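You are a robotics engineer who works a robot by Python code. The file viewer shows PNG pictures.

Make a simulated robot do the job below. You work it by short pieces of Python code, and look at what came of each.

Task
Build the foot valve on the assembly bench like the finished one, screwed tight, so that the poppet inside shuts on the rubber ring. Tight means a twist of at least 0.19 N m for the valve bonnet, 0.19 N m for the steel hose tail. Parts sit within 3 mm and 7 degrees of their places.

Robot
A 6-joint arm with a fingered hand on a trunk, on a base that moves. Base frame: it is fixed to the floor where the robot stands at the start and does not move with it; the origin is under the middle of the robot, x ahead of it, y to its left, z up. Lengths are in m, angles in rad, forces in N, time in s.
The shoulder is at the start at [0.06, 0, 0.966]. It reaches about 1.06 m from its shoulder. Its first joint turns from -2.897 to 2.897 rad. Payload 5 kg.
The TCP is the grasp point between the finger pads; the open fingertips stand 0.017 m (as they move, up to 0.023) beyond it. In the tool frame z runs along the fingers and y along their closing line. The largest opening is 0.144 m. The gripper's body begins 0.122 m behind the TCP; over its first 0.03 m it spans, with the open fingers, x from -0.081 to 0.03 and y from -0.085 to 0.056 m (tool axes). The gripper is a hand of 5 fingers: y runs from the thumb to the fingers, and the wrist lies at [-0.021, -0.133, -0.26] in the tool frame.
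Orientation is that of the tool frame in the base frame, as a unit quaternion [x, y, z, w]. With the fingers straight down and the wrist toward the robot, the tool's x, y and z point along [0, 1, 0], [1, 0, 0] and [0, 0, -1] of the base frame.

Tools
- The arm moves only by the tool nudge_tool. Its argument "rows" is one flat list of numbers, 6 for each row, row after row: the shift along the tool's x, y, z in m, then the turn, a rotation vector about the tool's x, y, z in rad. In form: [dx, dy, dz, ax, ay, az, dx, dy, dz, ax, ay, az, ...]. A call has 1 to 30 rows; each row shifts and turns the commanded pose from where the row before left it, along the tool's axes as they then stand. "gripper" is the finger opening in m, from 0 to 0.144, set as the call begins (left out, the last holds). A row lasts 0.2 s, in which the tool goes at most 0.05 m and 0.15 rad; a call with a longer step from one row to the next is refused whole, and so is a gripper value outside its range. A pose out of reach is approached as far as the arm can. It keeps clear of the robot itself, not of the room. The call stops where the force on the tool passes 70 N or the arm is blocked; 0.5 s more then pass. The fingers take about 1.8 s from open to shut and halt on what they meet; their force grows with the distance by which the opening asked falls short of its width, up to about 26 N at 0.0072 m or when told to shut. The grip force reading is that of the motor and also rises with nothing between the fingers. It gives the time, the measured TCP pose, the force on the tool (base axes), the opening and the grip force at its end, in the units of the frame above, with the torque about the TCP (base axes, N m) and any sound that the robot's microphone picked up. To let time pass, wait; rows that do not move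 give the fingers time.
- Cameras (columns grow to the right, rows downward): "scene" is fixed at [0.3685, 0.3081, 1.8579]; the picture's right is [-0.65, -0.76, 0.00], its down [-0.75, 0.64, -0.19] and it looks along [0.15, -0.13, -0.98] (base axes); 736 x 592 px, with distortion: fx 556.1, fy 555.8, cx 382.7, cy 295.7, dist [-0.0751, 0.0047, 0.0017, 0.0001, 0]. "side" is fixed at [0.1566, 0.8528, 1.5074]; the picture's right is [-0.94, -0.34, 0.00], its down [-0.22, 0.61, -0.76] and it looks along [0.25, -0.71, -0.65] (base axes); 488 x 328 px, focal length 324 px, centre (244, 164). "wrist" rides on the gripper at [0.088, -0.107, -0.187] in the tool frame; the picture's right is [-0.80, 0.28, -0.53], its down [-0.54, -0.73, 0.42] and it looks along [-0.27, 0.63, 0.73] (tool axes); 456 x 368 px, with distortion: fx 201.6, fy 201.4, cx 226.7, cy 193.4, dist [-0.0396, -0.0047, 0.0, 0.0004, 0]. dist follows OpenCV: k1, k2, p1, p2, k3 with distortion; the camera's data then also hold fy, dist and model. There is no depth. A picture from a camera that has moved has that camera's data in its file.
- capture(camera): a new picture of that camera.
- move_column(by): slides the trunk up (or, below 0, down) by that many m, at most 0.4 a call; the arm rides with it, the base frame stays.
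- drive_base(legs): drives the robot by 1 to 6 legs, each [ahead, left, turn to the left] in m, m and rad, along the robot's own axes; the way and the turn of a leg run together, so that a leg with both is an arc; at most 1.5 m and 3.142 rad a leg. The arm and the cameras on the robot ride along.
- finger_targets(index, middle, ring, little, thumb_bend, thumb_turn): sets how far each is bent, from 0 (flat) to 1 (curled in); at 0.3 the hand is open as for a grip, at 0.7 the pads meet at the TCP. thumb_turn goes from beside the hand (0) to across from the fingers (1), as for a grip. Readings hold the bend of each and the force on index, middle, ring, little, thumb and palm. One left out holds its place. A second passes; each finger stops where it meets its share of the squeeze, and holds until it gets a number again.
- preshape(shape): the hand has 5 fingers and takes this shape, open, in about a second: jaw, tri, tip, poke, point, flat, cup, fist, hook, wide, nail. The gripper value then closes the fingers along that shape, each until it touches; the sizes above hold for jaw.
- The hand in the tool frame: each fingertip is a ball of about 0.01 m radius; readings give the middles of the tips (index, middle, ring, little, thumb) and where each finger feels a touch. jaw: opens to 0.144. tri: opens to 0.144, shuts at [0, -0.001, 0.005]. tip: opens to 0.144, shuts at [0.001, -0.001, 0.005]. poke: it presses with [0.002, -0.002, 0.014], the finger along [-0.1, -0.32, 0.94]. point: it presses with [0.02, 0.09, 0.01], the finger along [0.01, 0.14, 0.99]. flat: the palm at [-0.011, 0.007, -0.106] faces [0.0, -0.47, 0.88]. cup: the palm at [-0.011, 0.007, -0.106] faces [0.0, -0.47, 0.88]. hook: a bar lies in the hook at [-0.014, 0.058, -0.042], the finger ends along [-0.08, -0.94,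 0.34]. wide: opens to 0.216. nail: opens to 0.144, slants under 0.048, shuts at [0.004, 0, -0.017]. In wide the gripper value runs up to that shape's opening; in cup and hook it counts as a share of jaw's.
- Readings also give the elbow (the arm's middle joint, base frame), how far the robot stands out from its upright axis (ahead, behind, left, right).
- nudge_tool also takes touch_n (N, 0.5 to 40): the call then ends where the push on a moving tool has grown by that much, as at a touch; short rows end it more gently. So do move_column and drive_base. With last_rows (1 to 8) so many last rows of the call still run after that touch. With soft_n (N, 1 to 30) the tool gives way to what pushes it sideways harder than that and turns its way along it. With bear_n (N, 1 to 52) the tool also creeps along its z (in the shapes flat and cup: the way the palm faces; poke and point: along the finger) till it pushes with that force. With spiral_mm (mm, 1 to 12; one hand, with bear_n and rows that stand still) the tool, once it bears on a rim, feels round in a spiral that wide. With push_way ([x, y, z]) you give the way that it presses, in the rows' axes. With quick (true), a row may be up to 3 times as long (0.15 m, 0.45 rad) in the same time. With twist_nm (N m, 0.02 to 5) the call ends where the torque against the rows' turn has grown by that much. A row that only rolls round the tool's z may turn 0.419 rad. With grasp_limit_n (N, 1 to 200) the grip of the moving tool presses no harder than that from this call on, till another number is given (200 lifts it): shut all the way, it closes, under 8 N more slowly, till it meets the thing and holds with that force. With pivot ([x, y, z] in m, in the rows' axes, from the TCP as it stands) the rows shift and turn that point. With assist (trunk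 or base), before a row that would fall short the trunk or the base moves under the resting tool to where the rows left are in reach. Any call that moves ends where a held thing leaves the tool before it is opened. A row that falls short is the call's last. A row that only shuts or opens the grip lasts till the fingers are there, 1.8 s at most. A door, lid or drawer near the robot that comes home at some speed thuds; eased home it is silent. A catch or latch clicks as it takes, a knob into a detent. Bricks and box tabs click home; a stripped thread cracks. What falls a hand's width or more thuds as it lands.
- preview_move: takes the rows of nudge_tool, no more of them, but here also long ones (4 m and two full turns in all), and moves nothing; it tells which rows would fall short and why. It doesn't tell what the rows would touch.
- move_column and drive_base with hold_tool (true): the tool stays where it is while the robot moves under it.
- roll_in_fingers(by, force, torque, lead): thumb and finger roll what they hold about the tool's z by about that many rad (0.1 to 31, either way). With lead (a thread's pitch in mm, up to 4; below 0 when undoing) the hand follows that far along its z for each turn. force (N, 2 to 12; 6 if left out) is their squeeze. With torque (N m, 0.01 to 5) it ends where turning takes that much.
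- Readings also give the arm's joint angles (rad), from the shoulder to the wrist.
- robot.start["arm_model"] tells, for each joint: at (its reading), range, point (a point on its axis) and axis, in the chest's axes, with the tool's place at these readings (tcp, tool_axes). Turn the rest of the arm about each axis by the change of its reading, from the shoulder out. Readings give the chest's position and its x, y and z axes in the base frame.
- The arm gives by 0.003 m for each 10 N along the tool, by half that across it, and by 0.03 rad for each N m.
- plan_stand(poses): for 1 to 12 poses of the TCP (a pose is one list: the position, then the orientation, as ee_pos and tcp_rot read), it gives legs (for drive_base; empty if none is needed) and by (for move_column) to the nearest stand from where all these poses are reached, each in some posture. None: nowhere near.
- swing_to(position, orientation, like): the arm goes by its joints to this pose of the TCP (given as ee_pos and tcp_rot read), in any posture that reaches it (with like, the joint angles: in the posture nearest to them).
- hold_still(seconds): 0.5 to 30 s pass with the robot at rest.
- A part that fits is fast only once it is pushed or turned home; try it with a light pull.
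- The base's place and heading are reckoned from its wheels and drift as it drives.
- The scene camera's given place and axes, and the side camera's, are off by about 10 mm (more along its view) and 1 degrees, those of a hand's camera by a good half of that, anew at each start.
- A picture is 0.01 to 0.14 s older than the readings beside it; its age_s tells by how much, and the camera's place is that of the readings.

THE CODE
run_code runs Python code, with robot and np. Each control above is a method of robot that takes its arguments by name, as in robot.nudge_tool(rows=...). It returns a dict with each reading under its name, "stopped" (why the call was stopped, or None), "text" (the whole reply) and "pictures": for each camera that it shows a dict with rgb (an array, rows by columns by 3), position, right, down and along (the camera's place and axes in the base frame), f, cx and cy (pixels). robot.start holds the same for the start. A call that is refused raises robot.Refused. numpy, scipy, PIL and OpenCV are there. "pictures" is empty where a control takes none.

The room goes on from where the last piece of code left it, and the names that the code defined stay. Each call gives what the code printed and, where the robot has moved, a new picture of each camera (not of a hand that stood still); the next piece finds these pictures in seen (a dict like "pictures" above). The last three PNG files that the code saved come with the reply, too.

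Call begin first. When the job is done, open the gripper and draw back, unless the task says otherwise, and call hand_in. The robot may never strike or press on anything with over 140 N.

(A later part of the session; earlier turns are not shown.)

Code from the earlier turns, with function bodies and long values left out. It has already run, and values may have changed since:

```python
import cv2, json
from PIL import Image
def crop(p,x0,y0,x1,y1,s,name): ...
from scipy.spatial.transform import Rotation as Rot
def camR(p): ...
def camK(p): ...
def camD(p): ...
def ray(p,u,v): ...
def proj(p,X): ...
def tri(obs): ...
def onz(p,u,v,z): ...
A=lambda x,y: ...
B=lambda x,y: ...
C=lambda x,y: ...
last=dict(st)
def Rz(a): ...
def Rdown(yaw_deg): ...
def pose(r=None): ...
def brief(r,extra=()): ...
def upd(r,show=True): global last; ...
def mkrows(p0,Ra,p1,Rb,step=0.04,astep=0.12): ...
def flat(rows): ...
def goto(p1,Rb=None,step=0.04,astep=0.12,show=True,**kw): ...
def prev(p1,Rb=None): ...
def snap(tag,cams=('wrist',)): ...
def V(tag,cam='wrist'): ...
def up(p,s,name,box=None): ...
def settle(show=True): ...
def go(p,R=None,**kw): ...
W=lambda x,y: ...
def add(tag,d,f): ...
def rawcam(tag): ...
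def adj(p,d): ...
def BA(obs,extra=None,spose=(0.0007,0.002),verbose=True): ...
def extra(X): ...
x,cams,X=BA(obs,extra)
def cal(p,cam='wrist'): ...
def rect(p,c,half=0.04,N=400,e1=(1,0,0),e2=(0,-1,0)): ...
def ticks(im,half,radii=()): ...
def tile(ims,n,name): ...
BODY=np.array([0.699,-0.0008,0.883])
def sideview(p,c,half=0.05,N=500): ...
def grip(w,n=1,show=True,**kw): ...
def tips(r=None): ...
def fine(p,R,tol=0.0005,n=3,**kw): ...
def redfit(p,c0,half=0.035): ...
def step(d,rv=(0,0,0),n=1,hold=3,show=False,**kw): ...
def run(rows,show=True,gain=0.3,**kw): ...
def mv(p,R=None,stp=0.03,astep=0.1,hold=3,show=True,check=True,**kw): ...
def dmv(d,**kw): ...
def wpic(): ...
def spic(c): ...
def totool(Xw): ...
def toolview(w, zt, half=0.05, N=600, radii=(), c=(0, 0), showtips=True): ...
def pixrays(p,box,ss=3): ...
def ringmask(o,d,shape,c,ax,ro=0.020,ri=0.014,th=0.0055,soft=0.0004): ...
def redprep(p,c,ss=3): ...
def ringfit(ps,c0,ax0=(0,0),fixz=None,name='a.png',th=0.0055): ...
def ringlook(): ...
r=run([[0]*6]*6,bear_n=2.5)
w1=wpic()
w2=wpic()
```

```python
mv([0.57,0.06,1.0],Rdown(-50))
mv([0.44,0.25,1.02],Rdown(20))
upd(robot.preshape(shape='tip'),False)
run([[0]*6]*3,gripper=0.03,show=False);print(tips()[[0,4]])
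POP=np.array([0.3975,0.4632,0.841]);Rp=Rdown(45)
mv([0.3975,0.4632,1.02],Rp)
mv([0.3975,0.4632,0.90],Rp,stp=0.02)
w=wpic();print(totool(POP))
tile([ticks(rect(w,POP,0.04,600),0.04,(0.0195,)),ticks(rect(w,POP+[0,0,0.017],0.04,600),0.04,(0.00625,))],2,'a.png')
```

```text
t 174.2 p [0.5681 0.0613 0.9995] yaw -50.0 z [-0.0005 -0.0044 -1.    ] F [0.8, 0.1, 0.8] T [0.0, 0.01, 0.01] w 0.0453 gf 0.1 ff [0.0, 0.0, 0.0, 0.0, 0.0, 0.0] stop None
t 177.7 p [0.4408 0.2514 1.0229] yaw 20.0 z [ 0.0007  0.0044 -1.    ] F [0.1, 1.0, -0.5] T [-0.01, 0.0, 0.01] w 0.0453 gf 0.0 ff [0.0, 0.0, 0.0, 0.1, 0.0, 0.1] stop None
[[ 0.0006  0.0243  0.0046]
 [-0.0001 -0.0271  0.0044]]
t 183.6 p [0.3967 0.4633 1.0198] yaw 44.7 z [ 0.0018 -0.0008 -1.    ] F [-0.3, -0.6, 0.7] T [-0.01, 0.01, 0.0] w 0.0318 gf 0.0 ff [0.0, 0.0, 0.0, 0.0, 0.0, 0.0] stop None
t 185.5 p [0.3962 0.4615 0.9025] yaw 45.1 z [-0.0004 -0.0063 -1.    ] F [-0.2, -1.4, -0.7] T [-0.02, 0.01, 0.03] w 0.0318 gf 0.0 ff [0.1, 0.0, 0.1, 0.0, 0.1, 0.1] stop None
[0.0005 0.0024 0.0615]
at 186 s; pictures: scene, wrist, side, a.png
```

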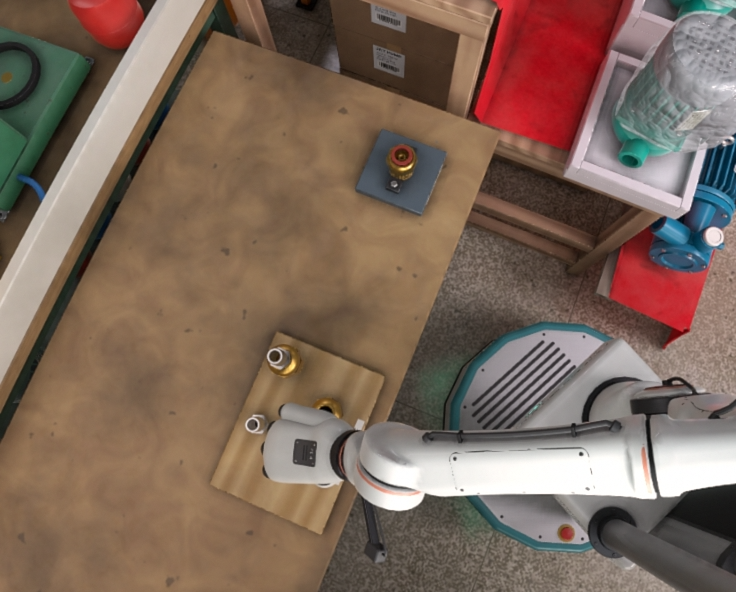

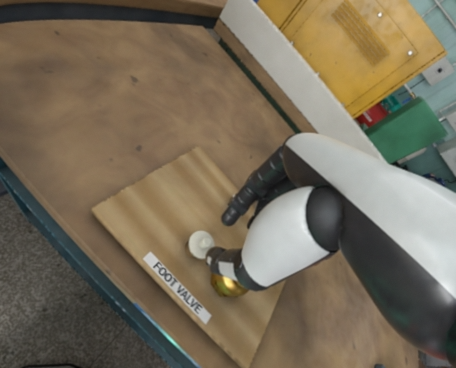

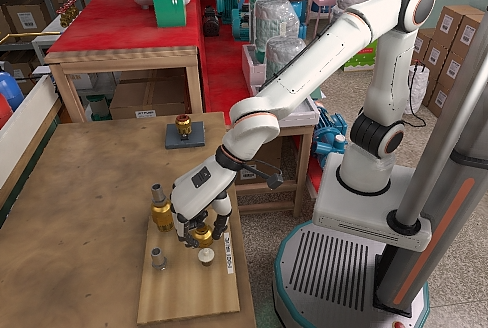

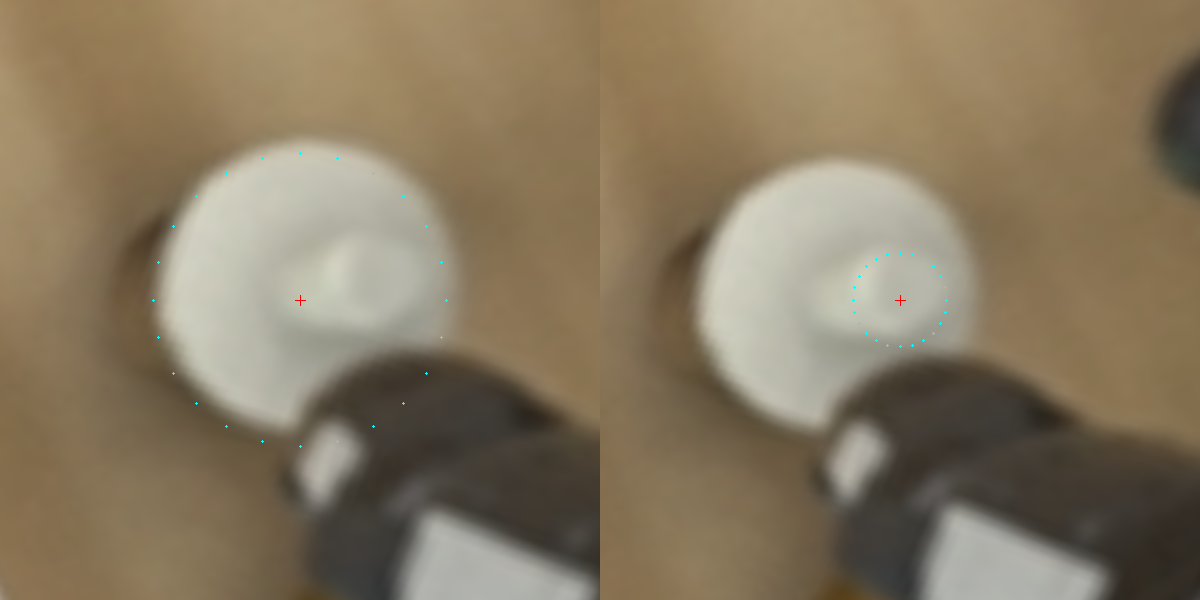

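```python
mv([0.399,0.4655,0.862],Rp,stp=0.008,touch_n=3)
w=wpic();print(totool(POP),tips()[[0,4]])
tile([toolview(w,totool(POP)[2],radii=(0.0195,),half=0.04),toolview(w,totool(POP)[2]-0.017,radii=(0.00625,),half=0.04)],2,'a.png')
up(spic('side'),10,'c.png',(170,215,250,285))
```

```text
t 187.8 p [0.3997 0.4677 0.8616] yaw 45.1 z [-0.0004 -0.0063 -1.    ] F [0.0, 0.8, 0.8] T [0.01, -0.01, -0.02] w 0.0318 gf 0.0 ff [0.0, 0.0, 0.0, 0.0, 0.0, 0.0] stop None
[-0.0015 -0.0046  0.0206] [[ 0.0018  0.0255  0.0057]
 [-0.0001 -0.0271  0.0044]]
at 188 s; pictures: scene, wrist, side, a.png, c.png
```

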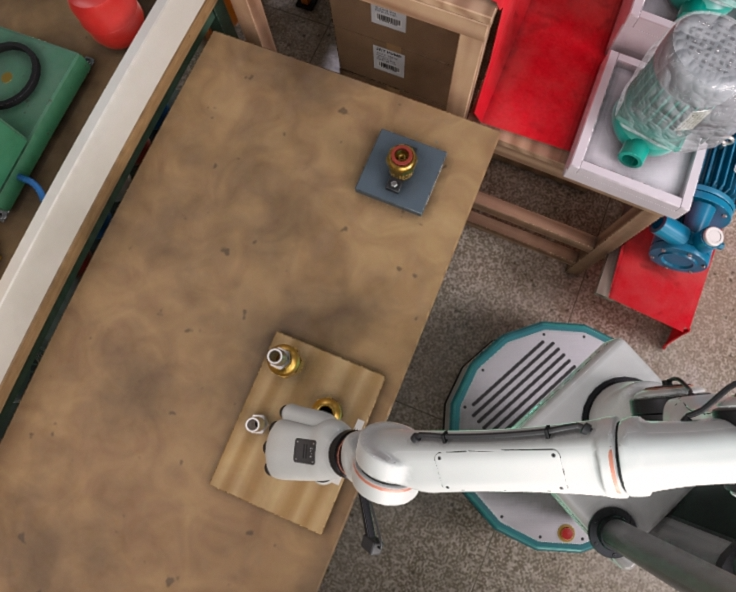

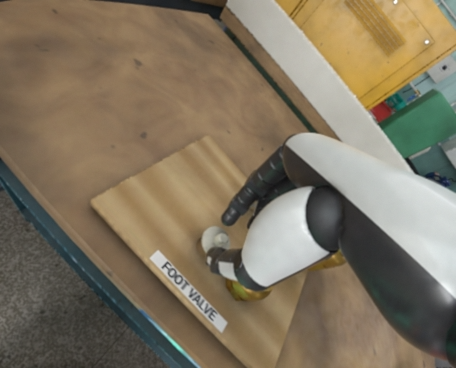

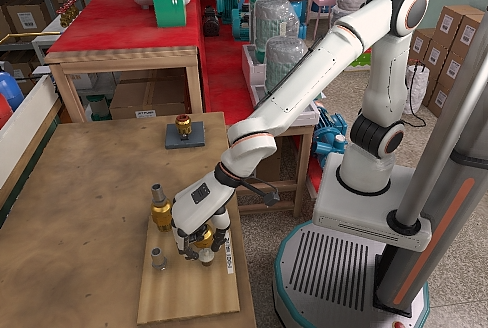

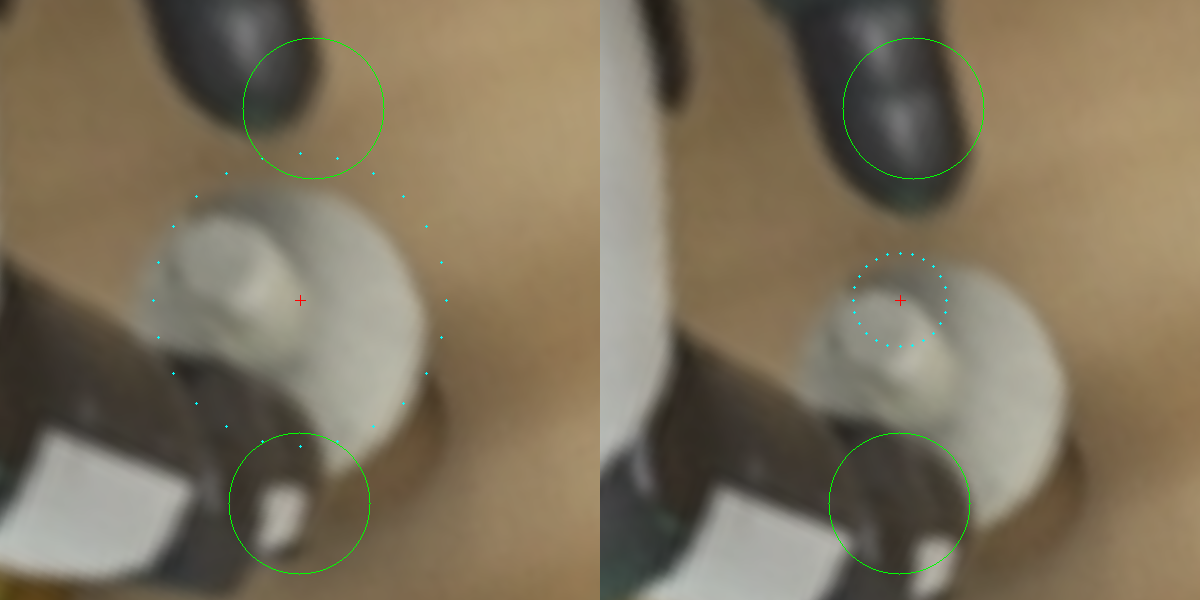

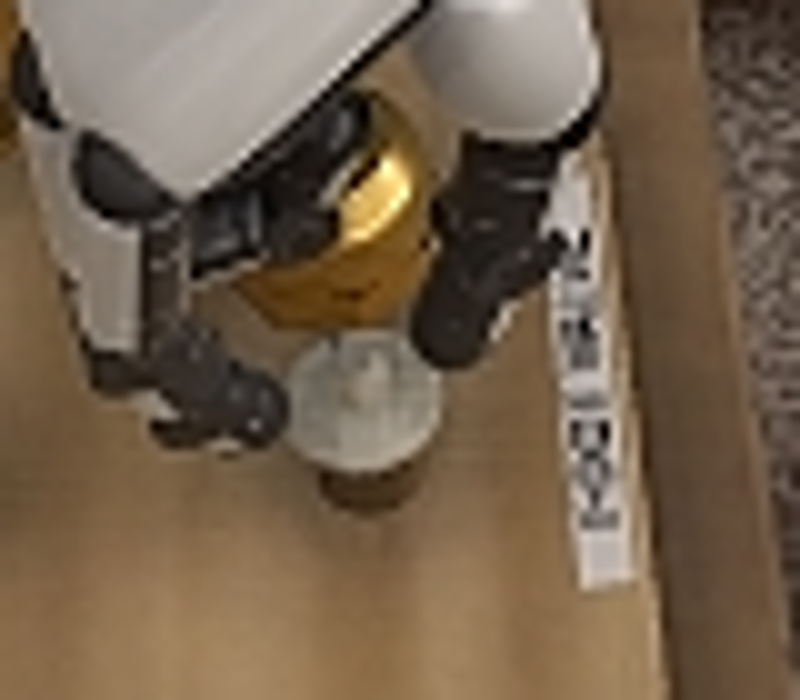

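```python
run([[-0.0027,-0.0033,0.0,0,0,0],[0,0,0.0015,0,0,0],[0,0,0.0015,0,0,0]]+[[0]*6]*3,gripper=0.022)
w=wpic();print(totool(POP),tips()[[0,4]])
tile([toolview(w,totool(POP)[2],radii=(0.0195,),half=0.04),toolview(w,totool(POP)[2]-0.017,radii=(0.00625,),half=0.04)],2,'a.png')
up(spic('side'),10,'c.png',(170,215,250,285))
```

```text
t 189.2 p [0.3985 0.4613 0.8566] yaw 45.1 z [-0.0015 -0.0037 -1.    ] F [-0.2, 0.4, 0.6] T [0.01, 0.01, 0.03] w 0.0225 gf 0.0 ff [0.1, 0.0, 0.0, 0.0, 0.0, 0.1] stop None
[0.0021 0.0007 0.0156] [[ 0.0012  0.0201  0.0048]
 [ 0.     -0.0211  0.0037]]
at 189 s; pictures: scene, wrist, side, a.png, c.png
```

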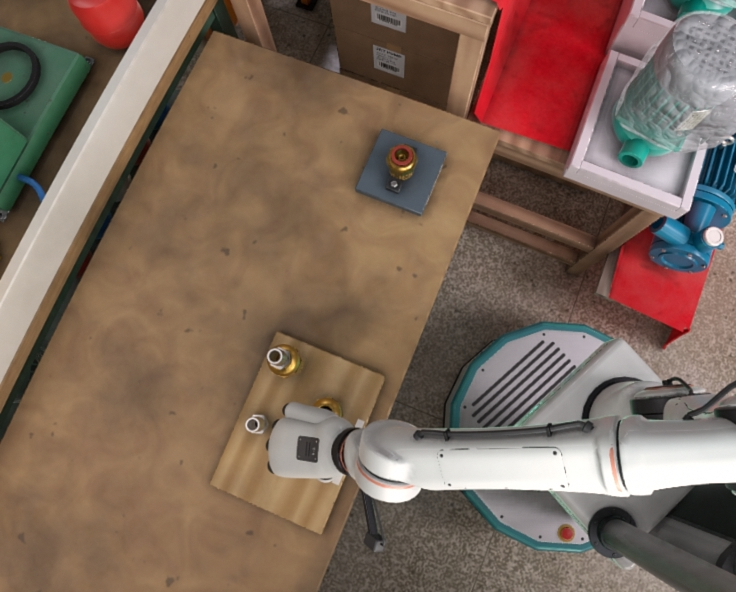

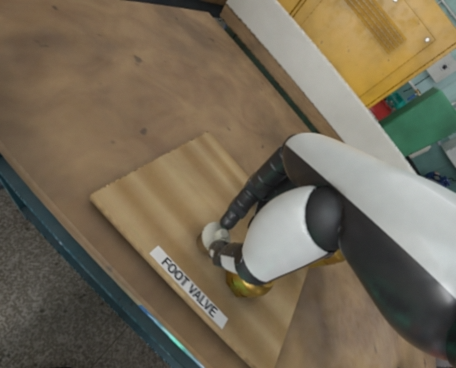

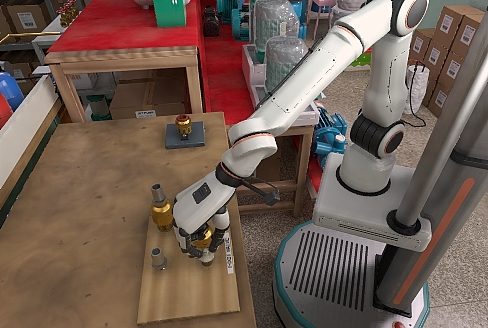

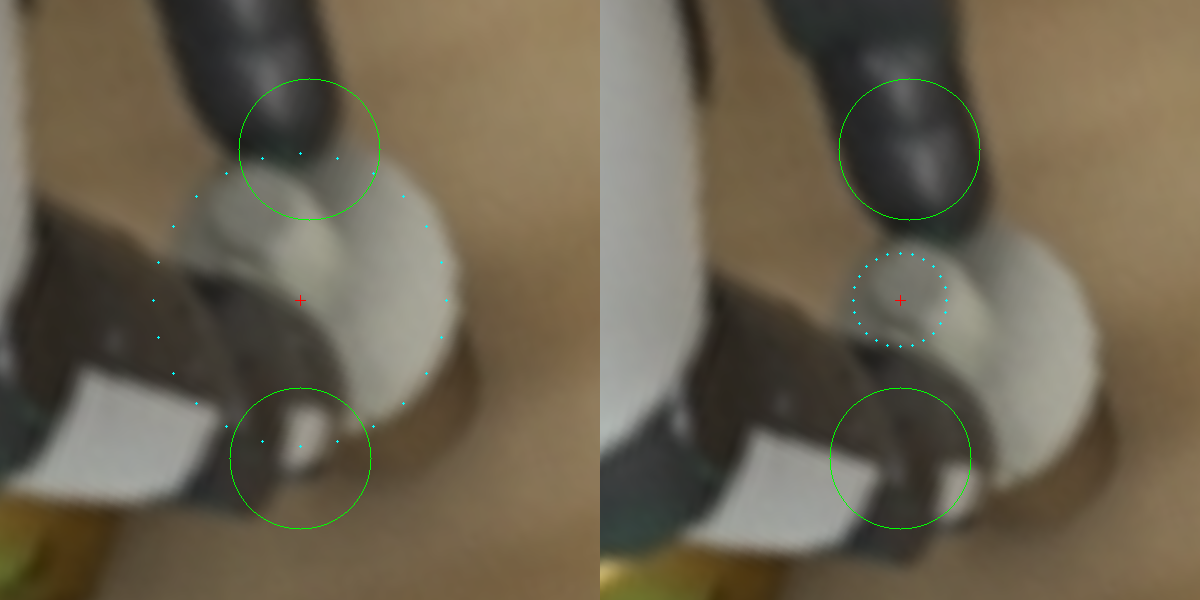

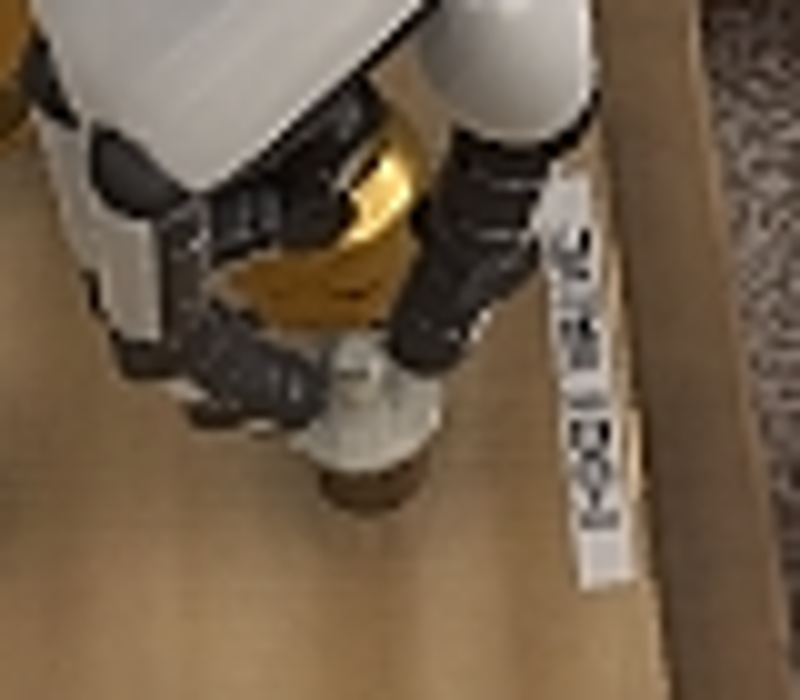

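```python
run([[0.001,0.0012,0.0,0,0,0]]+[[0]*6]*3)
w=wpic();i0=toolview(w,totool(POP)[2],radii=(0.0195,),half=0.04)
r=run([[0]*6]*4,gripper=0.0,grasp_limit_n=6);print(tips()[[0,4]],r.get('touch'))
w=wpic();zd=totool(POP)[2];print(totool(POP));i1=toolview(w,zd,radii=(0.0195,),half=0.04)
r=run([[0,0,-0.003,0,0,0]]*4+[[0]*6]*3,touch_n=4);print(tips()[[0,4]],r.get('touch'))
w=wpic();i2=toolview(w,zd,radii=(0.0195,),half=0.04)
tile([i0,i1,i2],3,'a.png')
up(spic('side'),10,'c.png',(170,215,250,285))
```

```text
t 190.1 p [0.4001 0.4639 0.8579] yaw 45.1 z [-0.0015 -0.0037 -1.    ] F [-0.7, -0.6, -0.2] T [-0.03, -0.01, -0.03] w 0.0225 gf 0.0 ff [0.0, 0.0, 0.0, 0.1, 0.1, 0.1] stop None
t 192.0 p [0.4001 0.4637 0.8581] yaw 45.1 z [ 0.0003 -0.0045 -1.    ] F [0.6, -0.2, -0.3] T [0.03, -0.04, 0.03] w 0.0126 gf 5.8 ff [5.8, 0.1, 0.0, 0.0, 4.7, 0.1] stop None
[[ 0.0018  0.0155  0.0055]
 [ 0.0003 -0.0159  0.0039]] [[0.0031, 0.0108, 0.0093], None, None, None, [-0.0011, -0.0128, 0.011]]
[ 0.0015 -0.0021  0.0171]
t 193.6 p [0.4011 0.4648 0.8697] yaw 45.1 z [-0.0015 -0.0037 -1.    ] F [-1.4, -0.2, 0.3] T [-0.01, 0.02, -0.02] w 0.0126 gf 6.0 ff [4.9, 0.0, 0.1, 0.1, 4.9, 0.0] stop None
[[ 0.0018  0.0155  0.0055]
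 [ 0.0009 -0.0148  0.0034]] [[0.0017, 0.0083, 0.0071], None, None, None, [-0.0009, -0.0115, 0.01]]
at 194 s; pictures: scene, wrist, side, a.png, c.png
```

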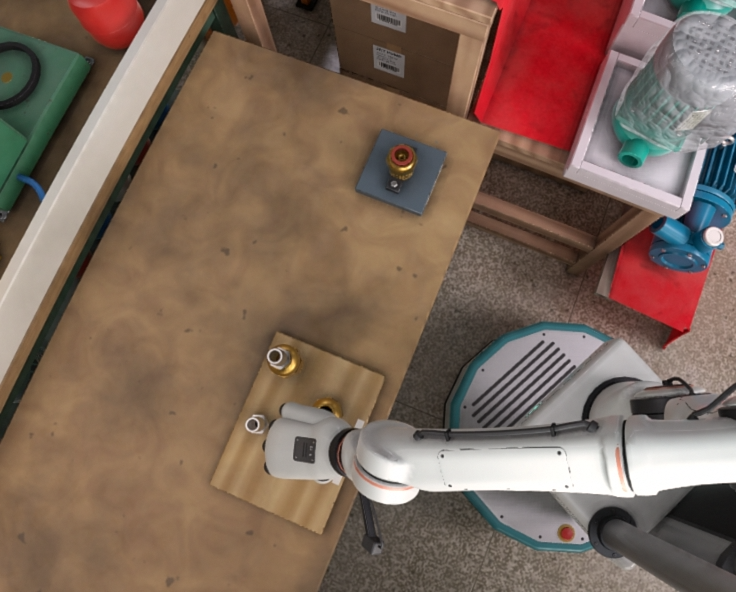

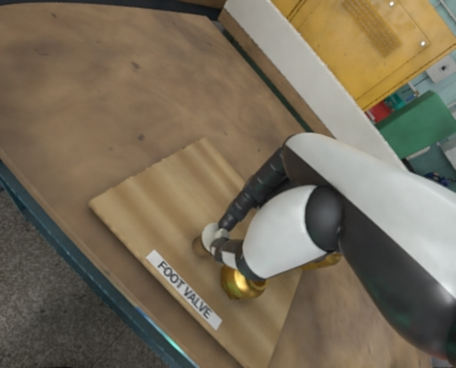

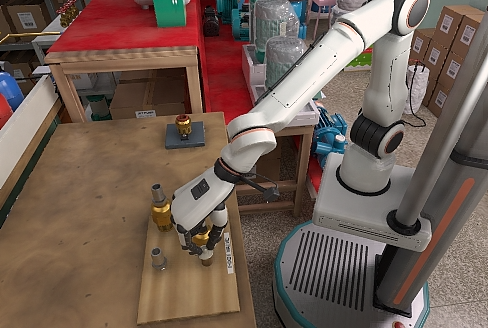

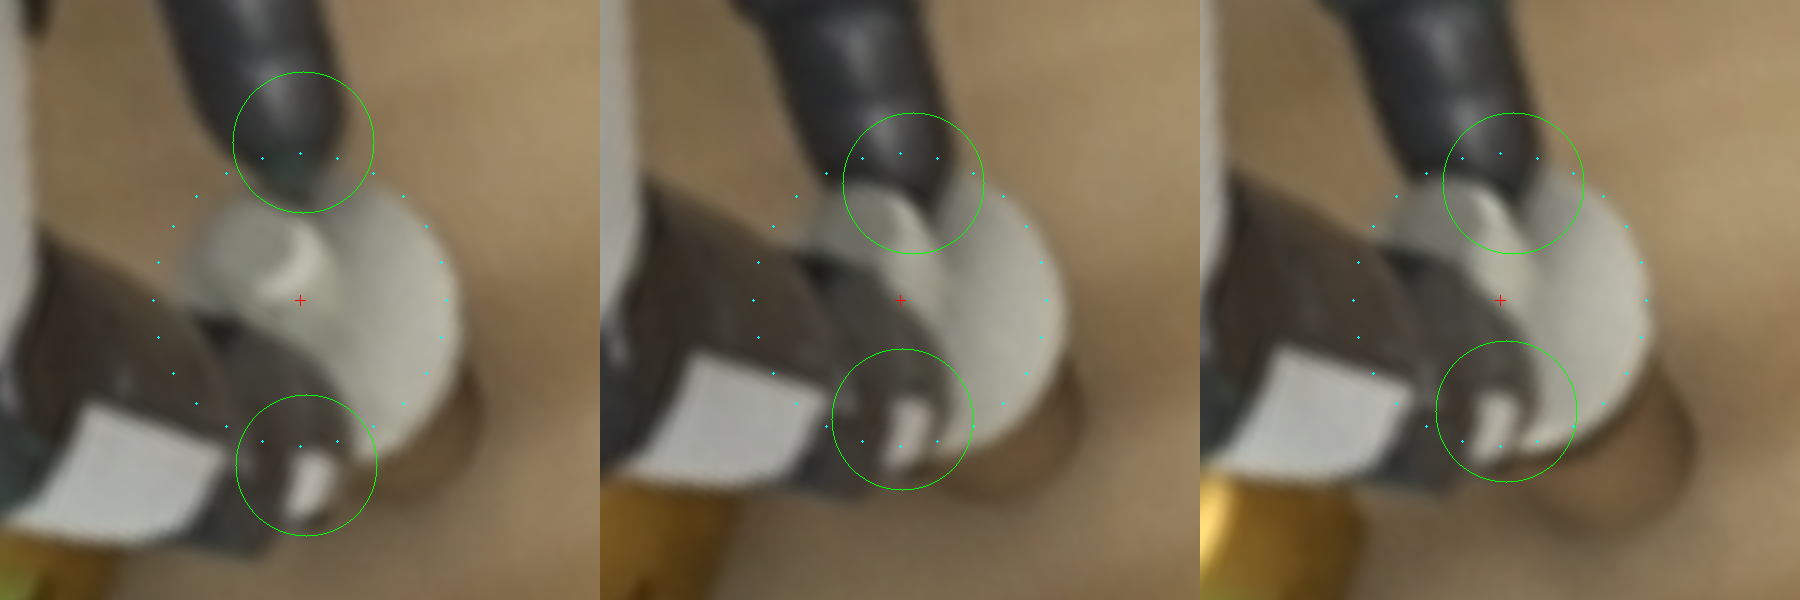

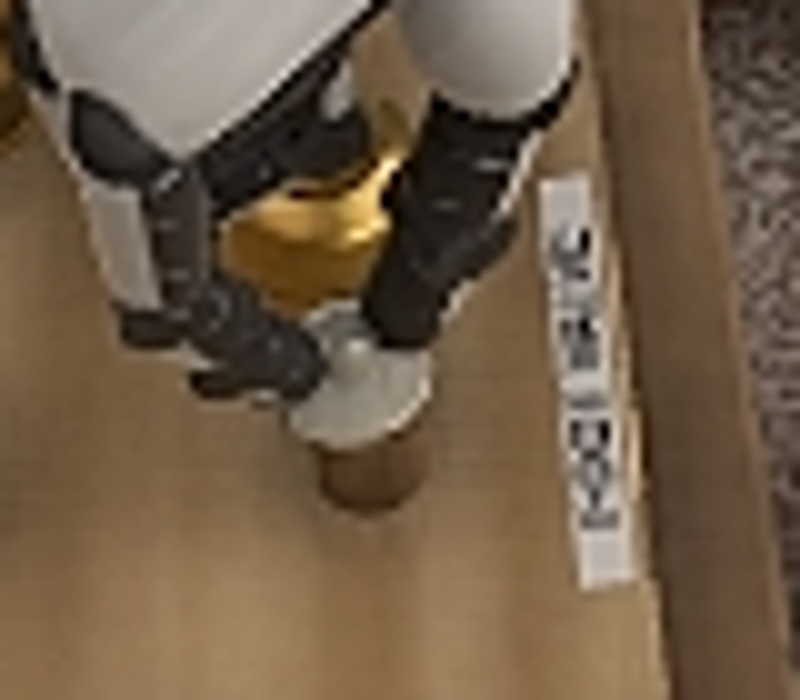

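```python
r=run([[0,0,-0.003,0,0,0]]*10+[[0]*6]*3,touch_n=4);print(tips()[[0,4]],r.get('touch'))
w=wpic();i2=toolview(w,zd,radii=(0.0195,),half=0.04)
tile([i1,i2],2,'a.png')
up(spic('side'),10,'c.png',(170,205,250,275))
```

```text
t 196.4 p [0.4009 0.4634 0.8994] yaw 45.1 z [-0.0015 -0.0037 -1.    ] F [0.2, -0.2, 0.0] T [-0.01, -0.01, 0.01] w 0.0113 gf 6.3 ff [4.5, 0.1, 0.0, 0.1, 4.2, 0.1] stop None
[[ 0.0005  0.0147  0.0063]
 [ 0.0009 -0.0148  0.0034]] [[0.0024, 0.0083, 0.0068], None, None, None, [-0.0014, -0.0133, 0.0107]]
at 196 s; pictures: scene, wrist, side, a.png, c.png
```

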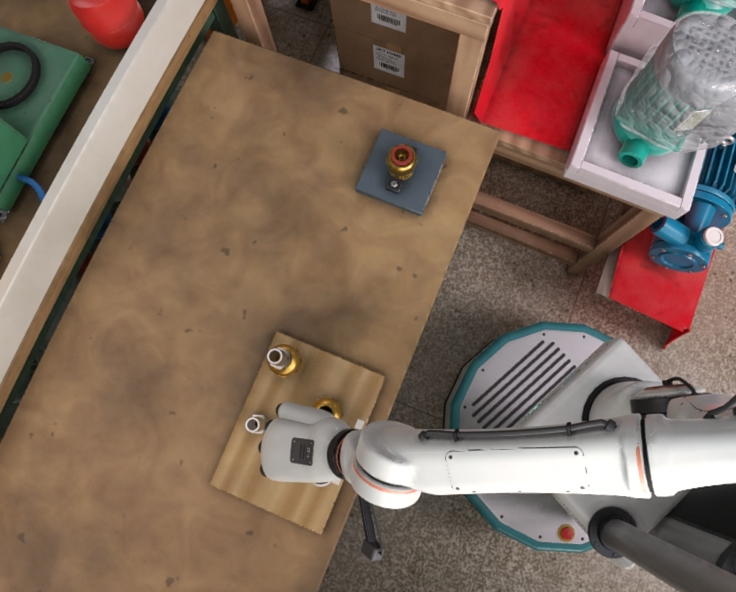

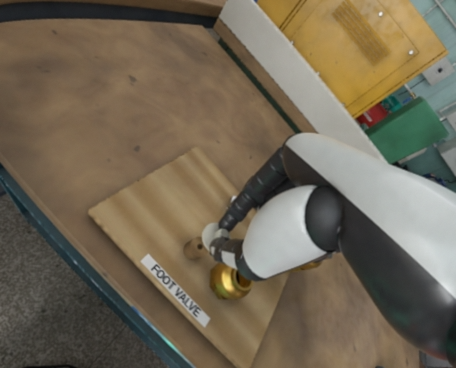

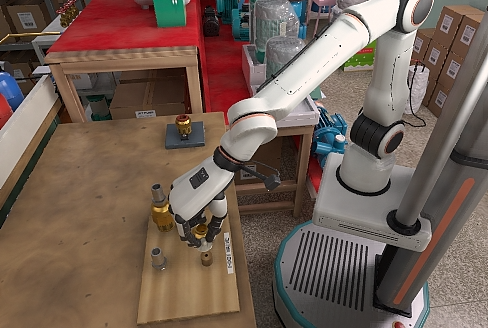

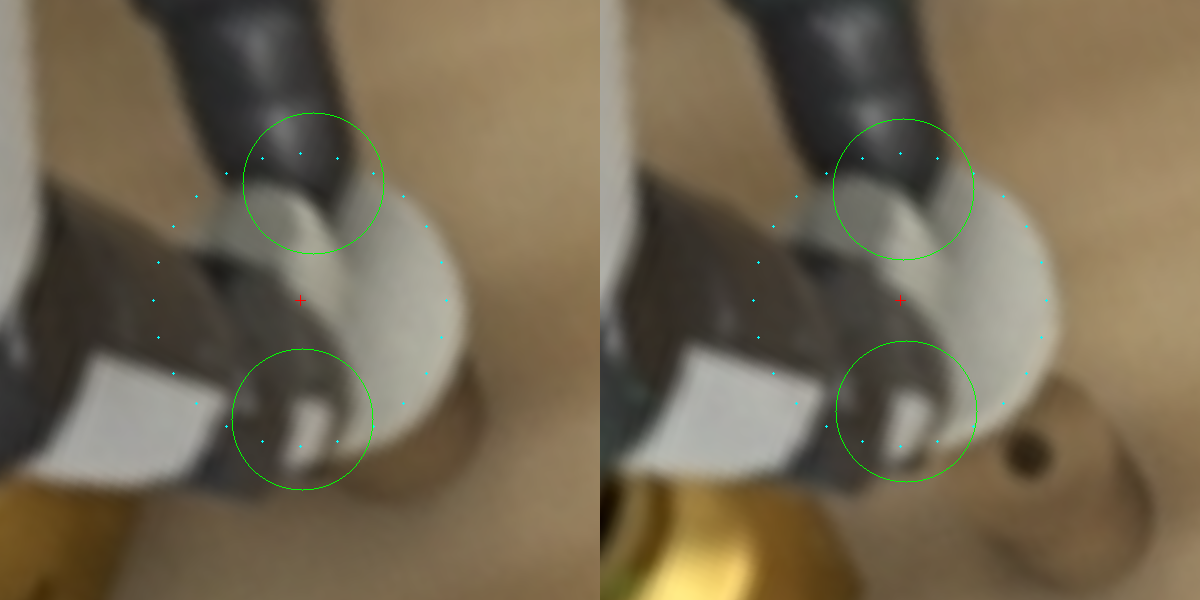

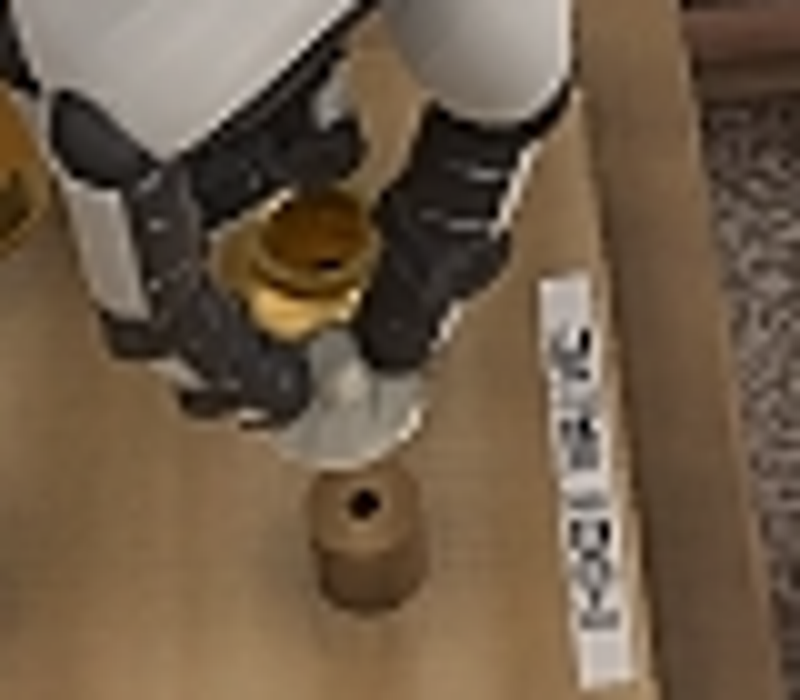

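```python
dmv([0,0,0.12],stp=0.02)
sc=cams['side'];Pv=np.array([0.31,0.50,1.28])
Rv=Rdown(25)@Rot.from_rotvec([0,np.radians(25),0]).as_matrix()
print(Rv[:,2],proj(sc,Pv));prev(Pv,Rv)
```

```text
t 198.3 p [0.3992 0.4621 1.0213] yaw 45.1 z [ 0.0022 -0.0052 -1.    ] F [0.5, 0.3, 0.4] T [0.02, -0.02, -0.02] w 0.0113 gf 5.5 ff [4.4, 0.0, 0.0, 0.1, 4.1, 0.0] stop None
[-0.1786  0.383  -0.9063] [[226.8329 106.4338]]
every row is in reach
fingertips at the last pose, as now bent (base frame): [[0.324, 0.508, 1.275], [0.328, 0.454, 1.35], [0.336, 0.431, 1.349], [0.343, 0.412, 1.348], [0.297, 0.494, 1.276]]
at 198 s; pictures: scene, wrist, side
```

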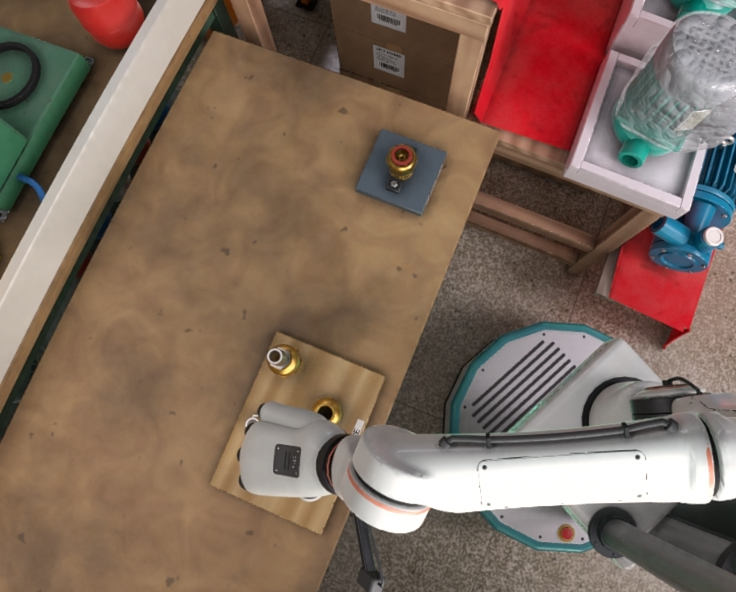

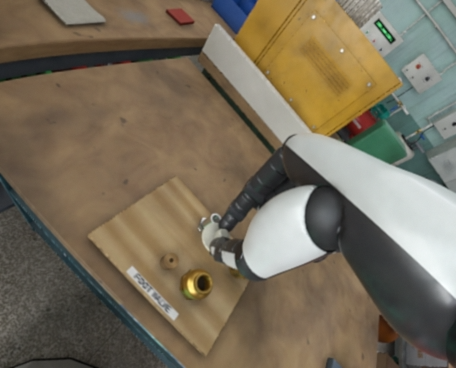

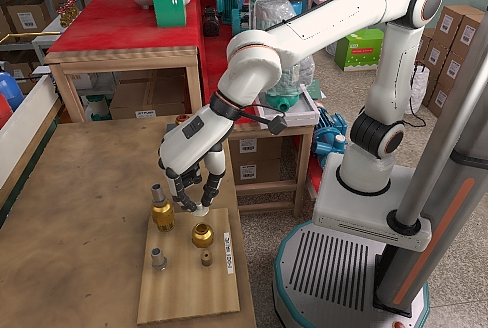

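```python
Pv=np.array([0.335,0.52,1.27])
mv(Pv,Rv,stp=0.02,astep=0.05)
pv=[(pose(),spic('side'),wpic())]
def faceview(p,c,half=0.04,N=600,upv=None):
    q,Q=pose();d=np.array(c)-p['position'];d/=np.linalg.norm(d);dn=Q[:,2] if upv is None else -np.array(upv,float);e2=dn-d*(d@dn);e2/=np.linalg.norm(e2);e1=np.cross(e2,d)
    im=rect(p,c,half,N,e1,e2).copy()
    for y in range(0,N,15): cv2.circle(im,(N//2,y),1,(0,255,255),-1);cv2.circle(im,(y,N//2),1,(0,255,255),-1)
    print('view dir in tool',Q.T@d,'right',Q.T@e1)
    return im
q,Q=pose()
tile([faceview(pv[0][1],q+Q@np.array([0,0,0.017])),toolview(pv[0][2],zd,radii=(0.0195,),half=0.04)],2,'a.png')
```

```text
t 202.3 p [0.3322 0.5189 1.2679] yaw 25.1 z [-0.1826  0.3821 -0.9059] F [-0.5, -0.9, 0.7] T [0.01, -0.01, -0.01] w 0.0115 gf 6.4 ff [5.6, 0.1, 0.1, 0.1, 5.1, 0.1] stop None
view dir in tool [-0.9866  0.0359  0.1589] right [-0.0364 -0.9993 -0.    ]
at 202 s; pictures: scene, wrist, side, a.png
```

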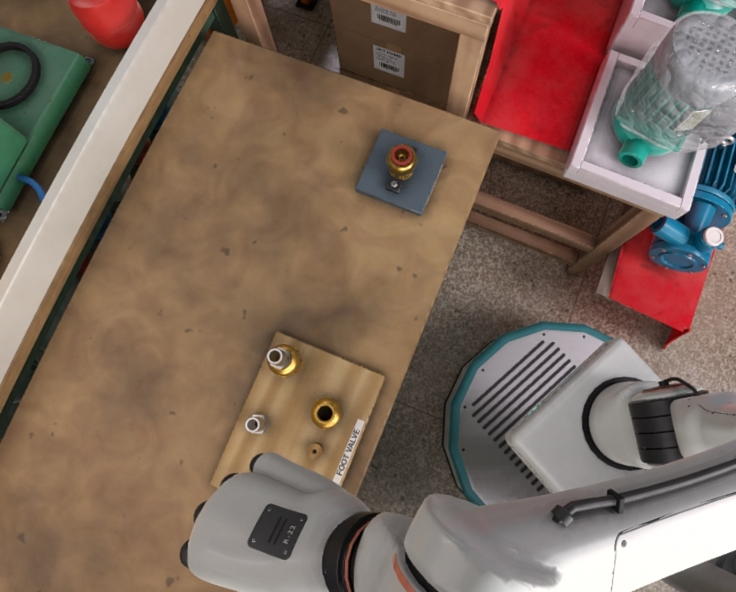

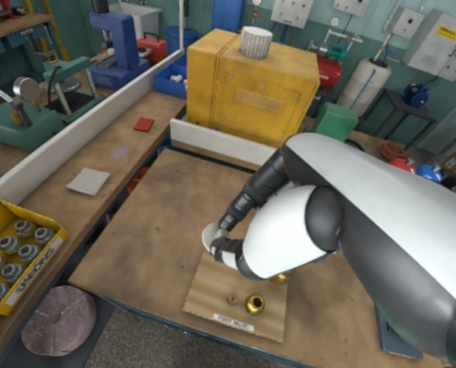

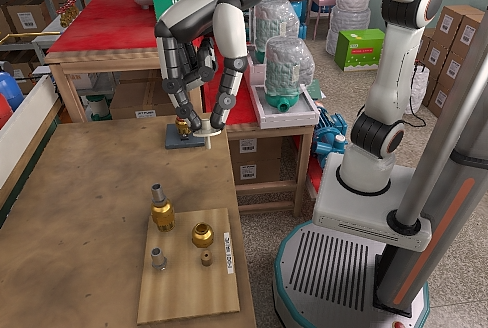

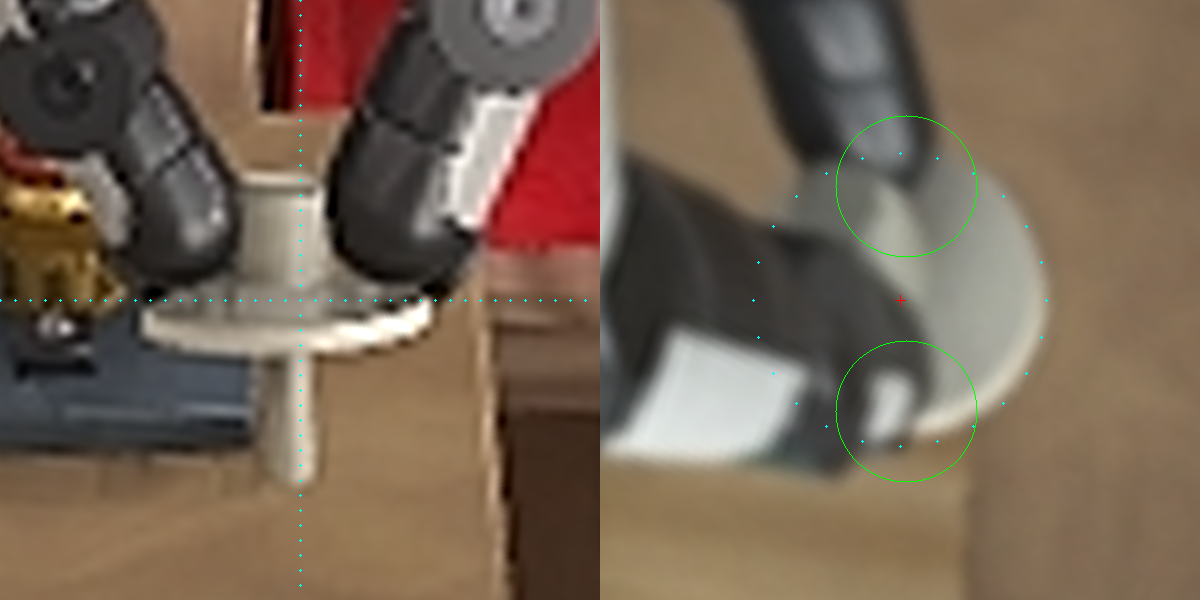

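```python
Rv2=Rdown(112)@Rot.from_rotvec([np.radians(-25),0,0]).as_matrix()
prev(Pv,Rv2)
mv(Pv,Rv2,stp=0.02,astep=0.06)
pv.append((pose(),spic('side'),wpic()))
q,Q=pose()
tile([faceview(pv[1][1],q+Q@np.array([0,0,0.017])),toolview(pv[1][2],zd,radii=(0.0195,),half=0.04)],2,'a.png')
print(tips()[[0,4]])
```

```text
every row is in reach
fingertips at the last pose, as now bent (base frame): [[0.331, 0.533, 1.275], [0.363, 0.487, 1.347], [0.387, 0.49, 1.355], [0.405, 0.492, 1.361], [0.342, 0.508, 1.263]]
t 208.2 p [0.3345 0.5177 1.2706] yaw 111.9 z [-0.1546  0.3994 -0.9037] F [-0.4, -0.8, -0.6] T [0.01, 0.04, 0.01] w 0.0114 gf 6.4 ff [5.5, 0.0, 0.0, 0.0, 5.1, 0.0] stop None
view dir in tool [-0.0843 -0.9853  0.1483] right [ 0.9964 -0.0852  0.    ]
[[ 0.0008  0.0152  0.0054]
 [ 0.0009 -0.0148  0.0034]]
at 208 s; pictures: scene, wrist, side, a.png
```

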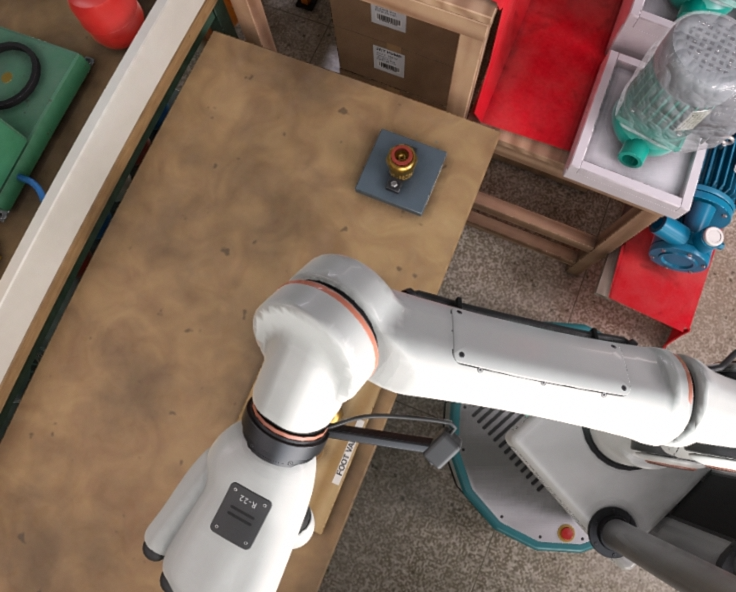

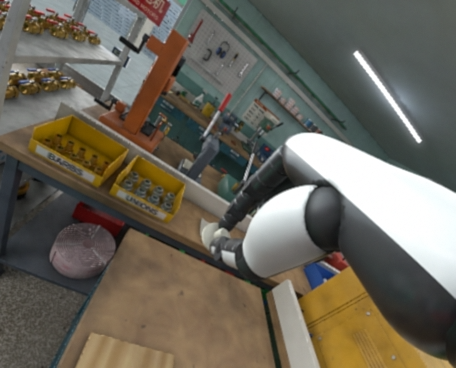

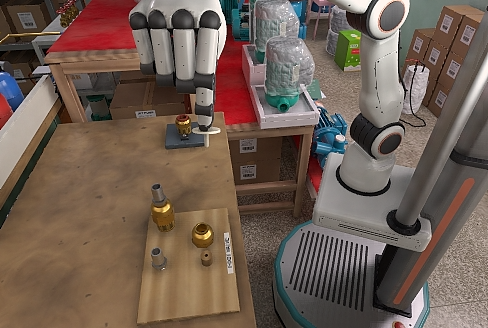

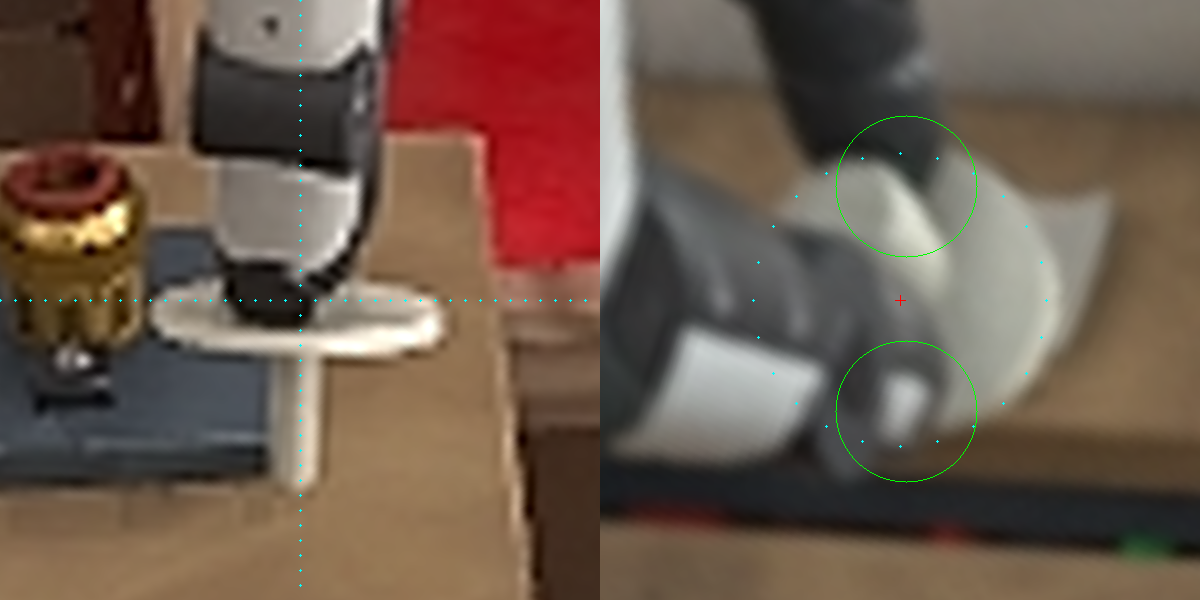

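```python
def upright(yaw,axT):
    a=np.array(axT,float);a/=np.linalg.norm(a);v=np.cross(a,[0,0,1.]);rv=v/np.linalg.norm(v)*np.arcsin(np.linalg.norm(v))
    return Rdown(yaw)@Rot.from_rotvec(rv).as_matrix()
popax=np.array([-0.028,-0.038,1]);Rb=upright(30,popax);print(Rb@popax)
mv([0.42,0.40,1.15],Rdown(50),stp=0.02,astep=0.06)
mv([0.699,0.0,1.02],Rb,stp=0.025,astep=0.06)
popT=np.array([0.001,0.002,0.017])
mv(np.r_[BODY[:2],0.925]-Rb@popT,Rb,stp=0.015)
def poplook():
    w=wpic();q,Q=pose();sc=spic('scene');pc=q+Q@popT;print('disc',pc)
    tile([ticks(rect(w,pc,0.04,500),0.04,(0.0195,)),ticks(rect(w,BODY+[0,0,0.005],0.04,500),0.04,(0.02,0.0135)),ticks(rect(sc,pc,0.04,500),0.04,(0.0195,)),ticks(rect(sc,BODY+[0,0,0.005],0.04,500),0.04,(0.02,0.0135))],2,'a.png')
    Image.fromarray(faceview(spic('side'),BODY+[0,0,0.015],0.05,600,(0,0,1))).save('c.png')
poplook()
```

```text
[ 0.      0.     -1.0011]
t 213.1 p [0.4208 0.3985 1.1508] yaw 49.8 z [ 0.0016  0.0101 -0.9999] F [0.5, -0.1, 0.8] T [-0.01, 0.04, 0.02] w 0.0114 gf 5.8 ff [5.0, 0.0, 0.1, 0.0, 5.0, 0.1] stop None
t 218.5 p [0.7009 0.0022 1.0187] yaw 30.0 z [ 0.0195  0.0418 -0.9989] F [0.2, 0.8, 0.6] T [-0.04, 0.01, 0.0] w 0.0114 gf 6.0 ff [4.7, 0.0, 0.0, 0.1, 4.6, 0.1] stop None
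t 220.5 p [ 0.6972 -0.0023  0.9406] yaw 30.0 z [ 0.0195  0.0418 -0.9989] F [-0.3, 0.0, -0.1] T [-0.01, 0.0, 0.01] w 0.01 gf 6.4 ff [4.8, 0.1, 0.0, 0.0, 5.1, 0.0] stop None
disc [0.6988 0.0003 0.9237]
view dir in tool [-0.8704  0.0157  0.4921] right [-0.04   -0.9984 -0.0389]
at 221 s; pictures: scene, wrist, side, a.png, c.png
```

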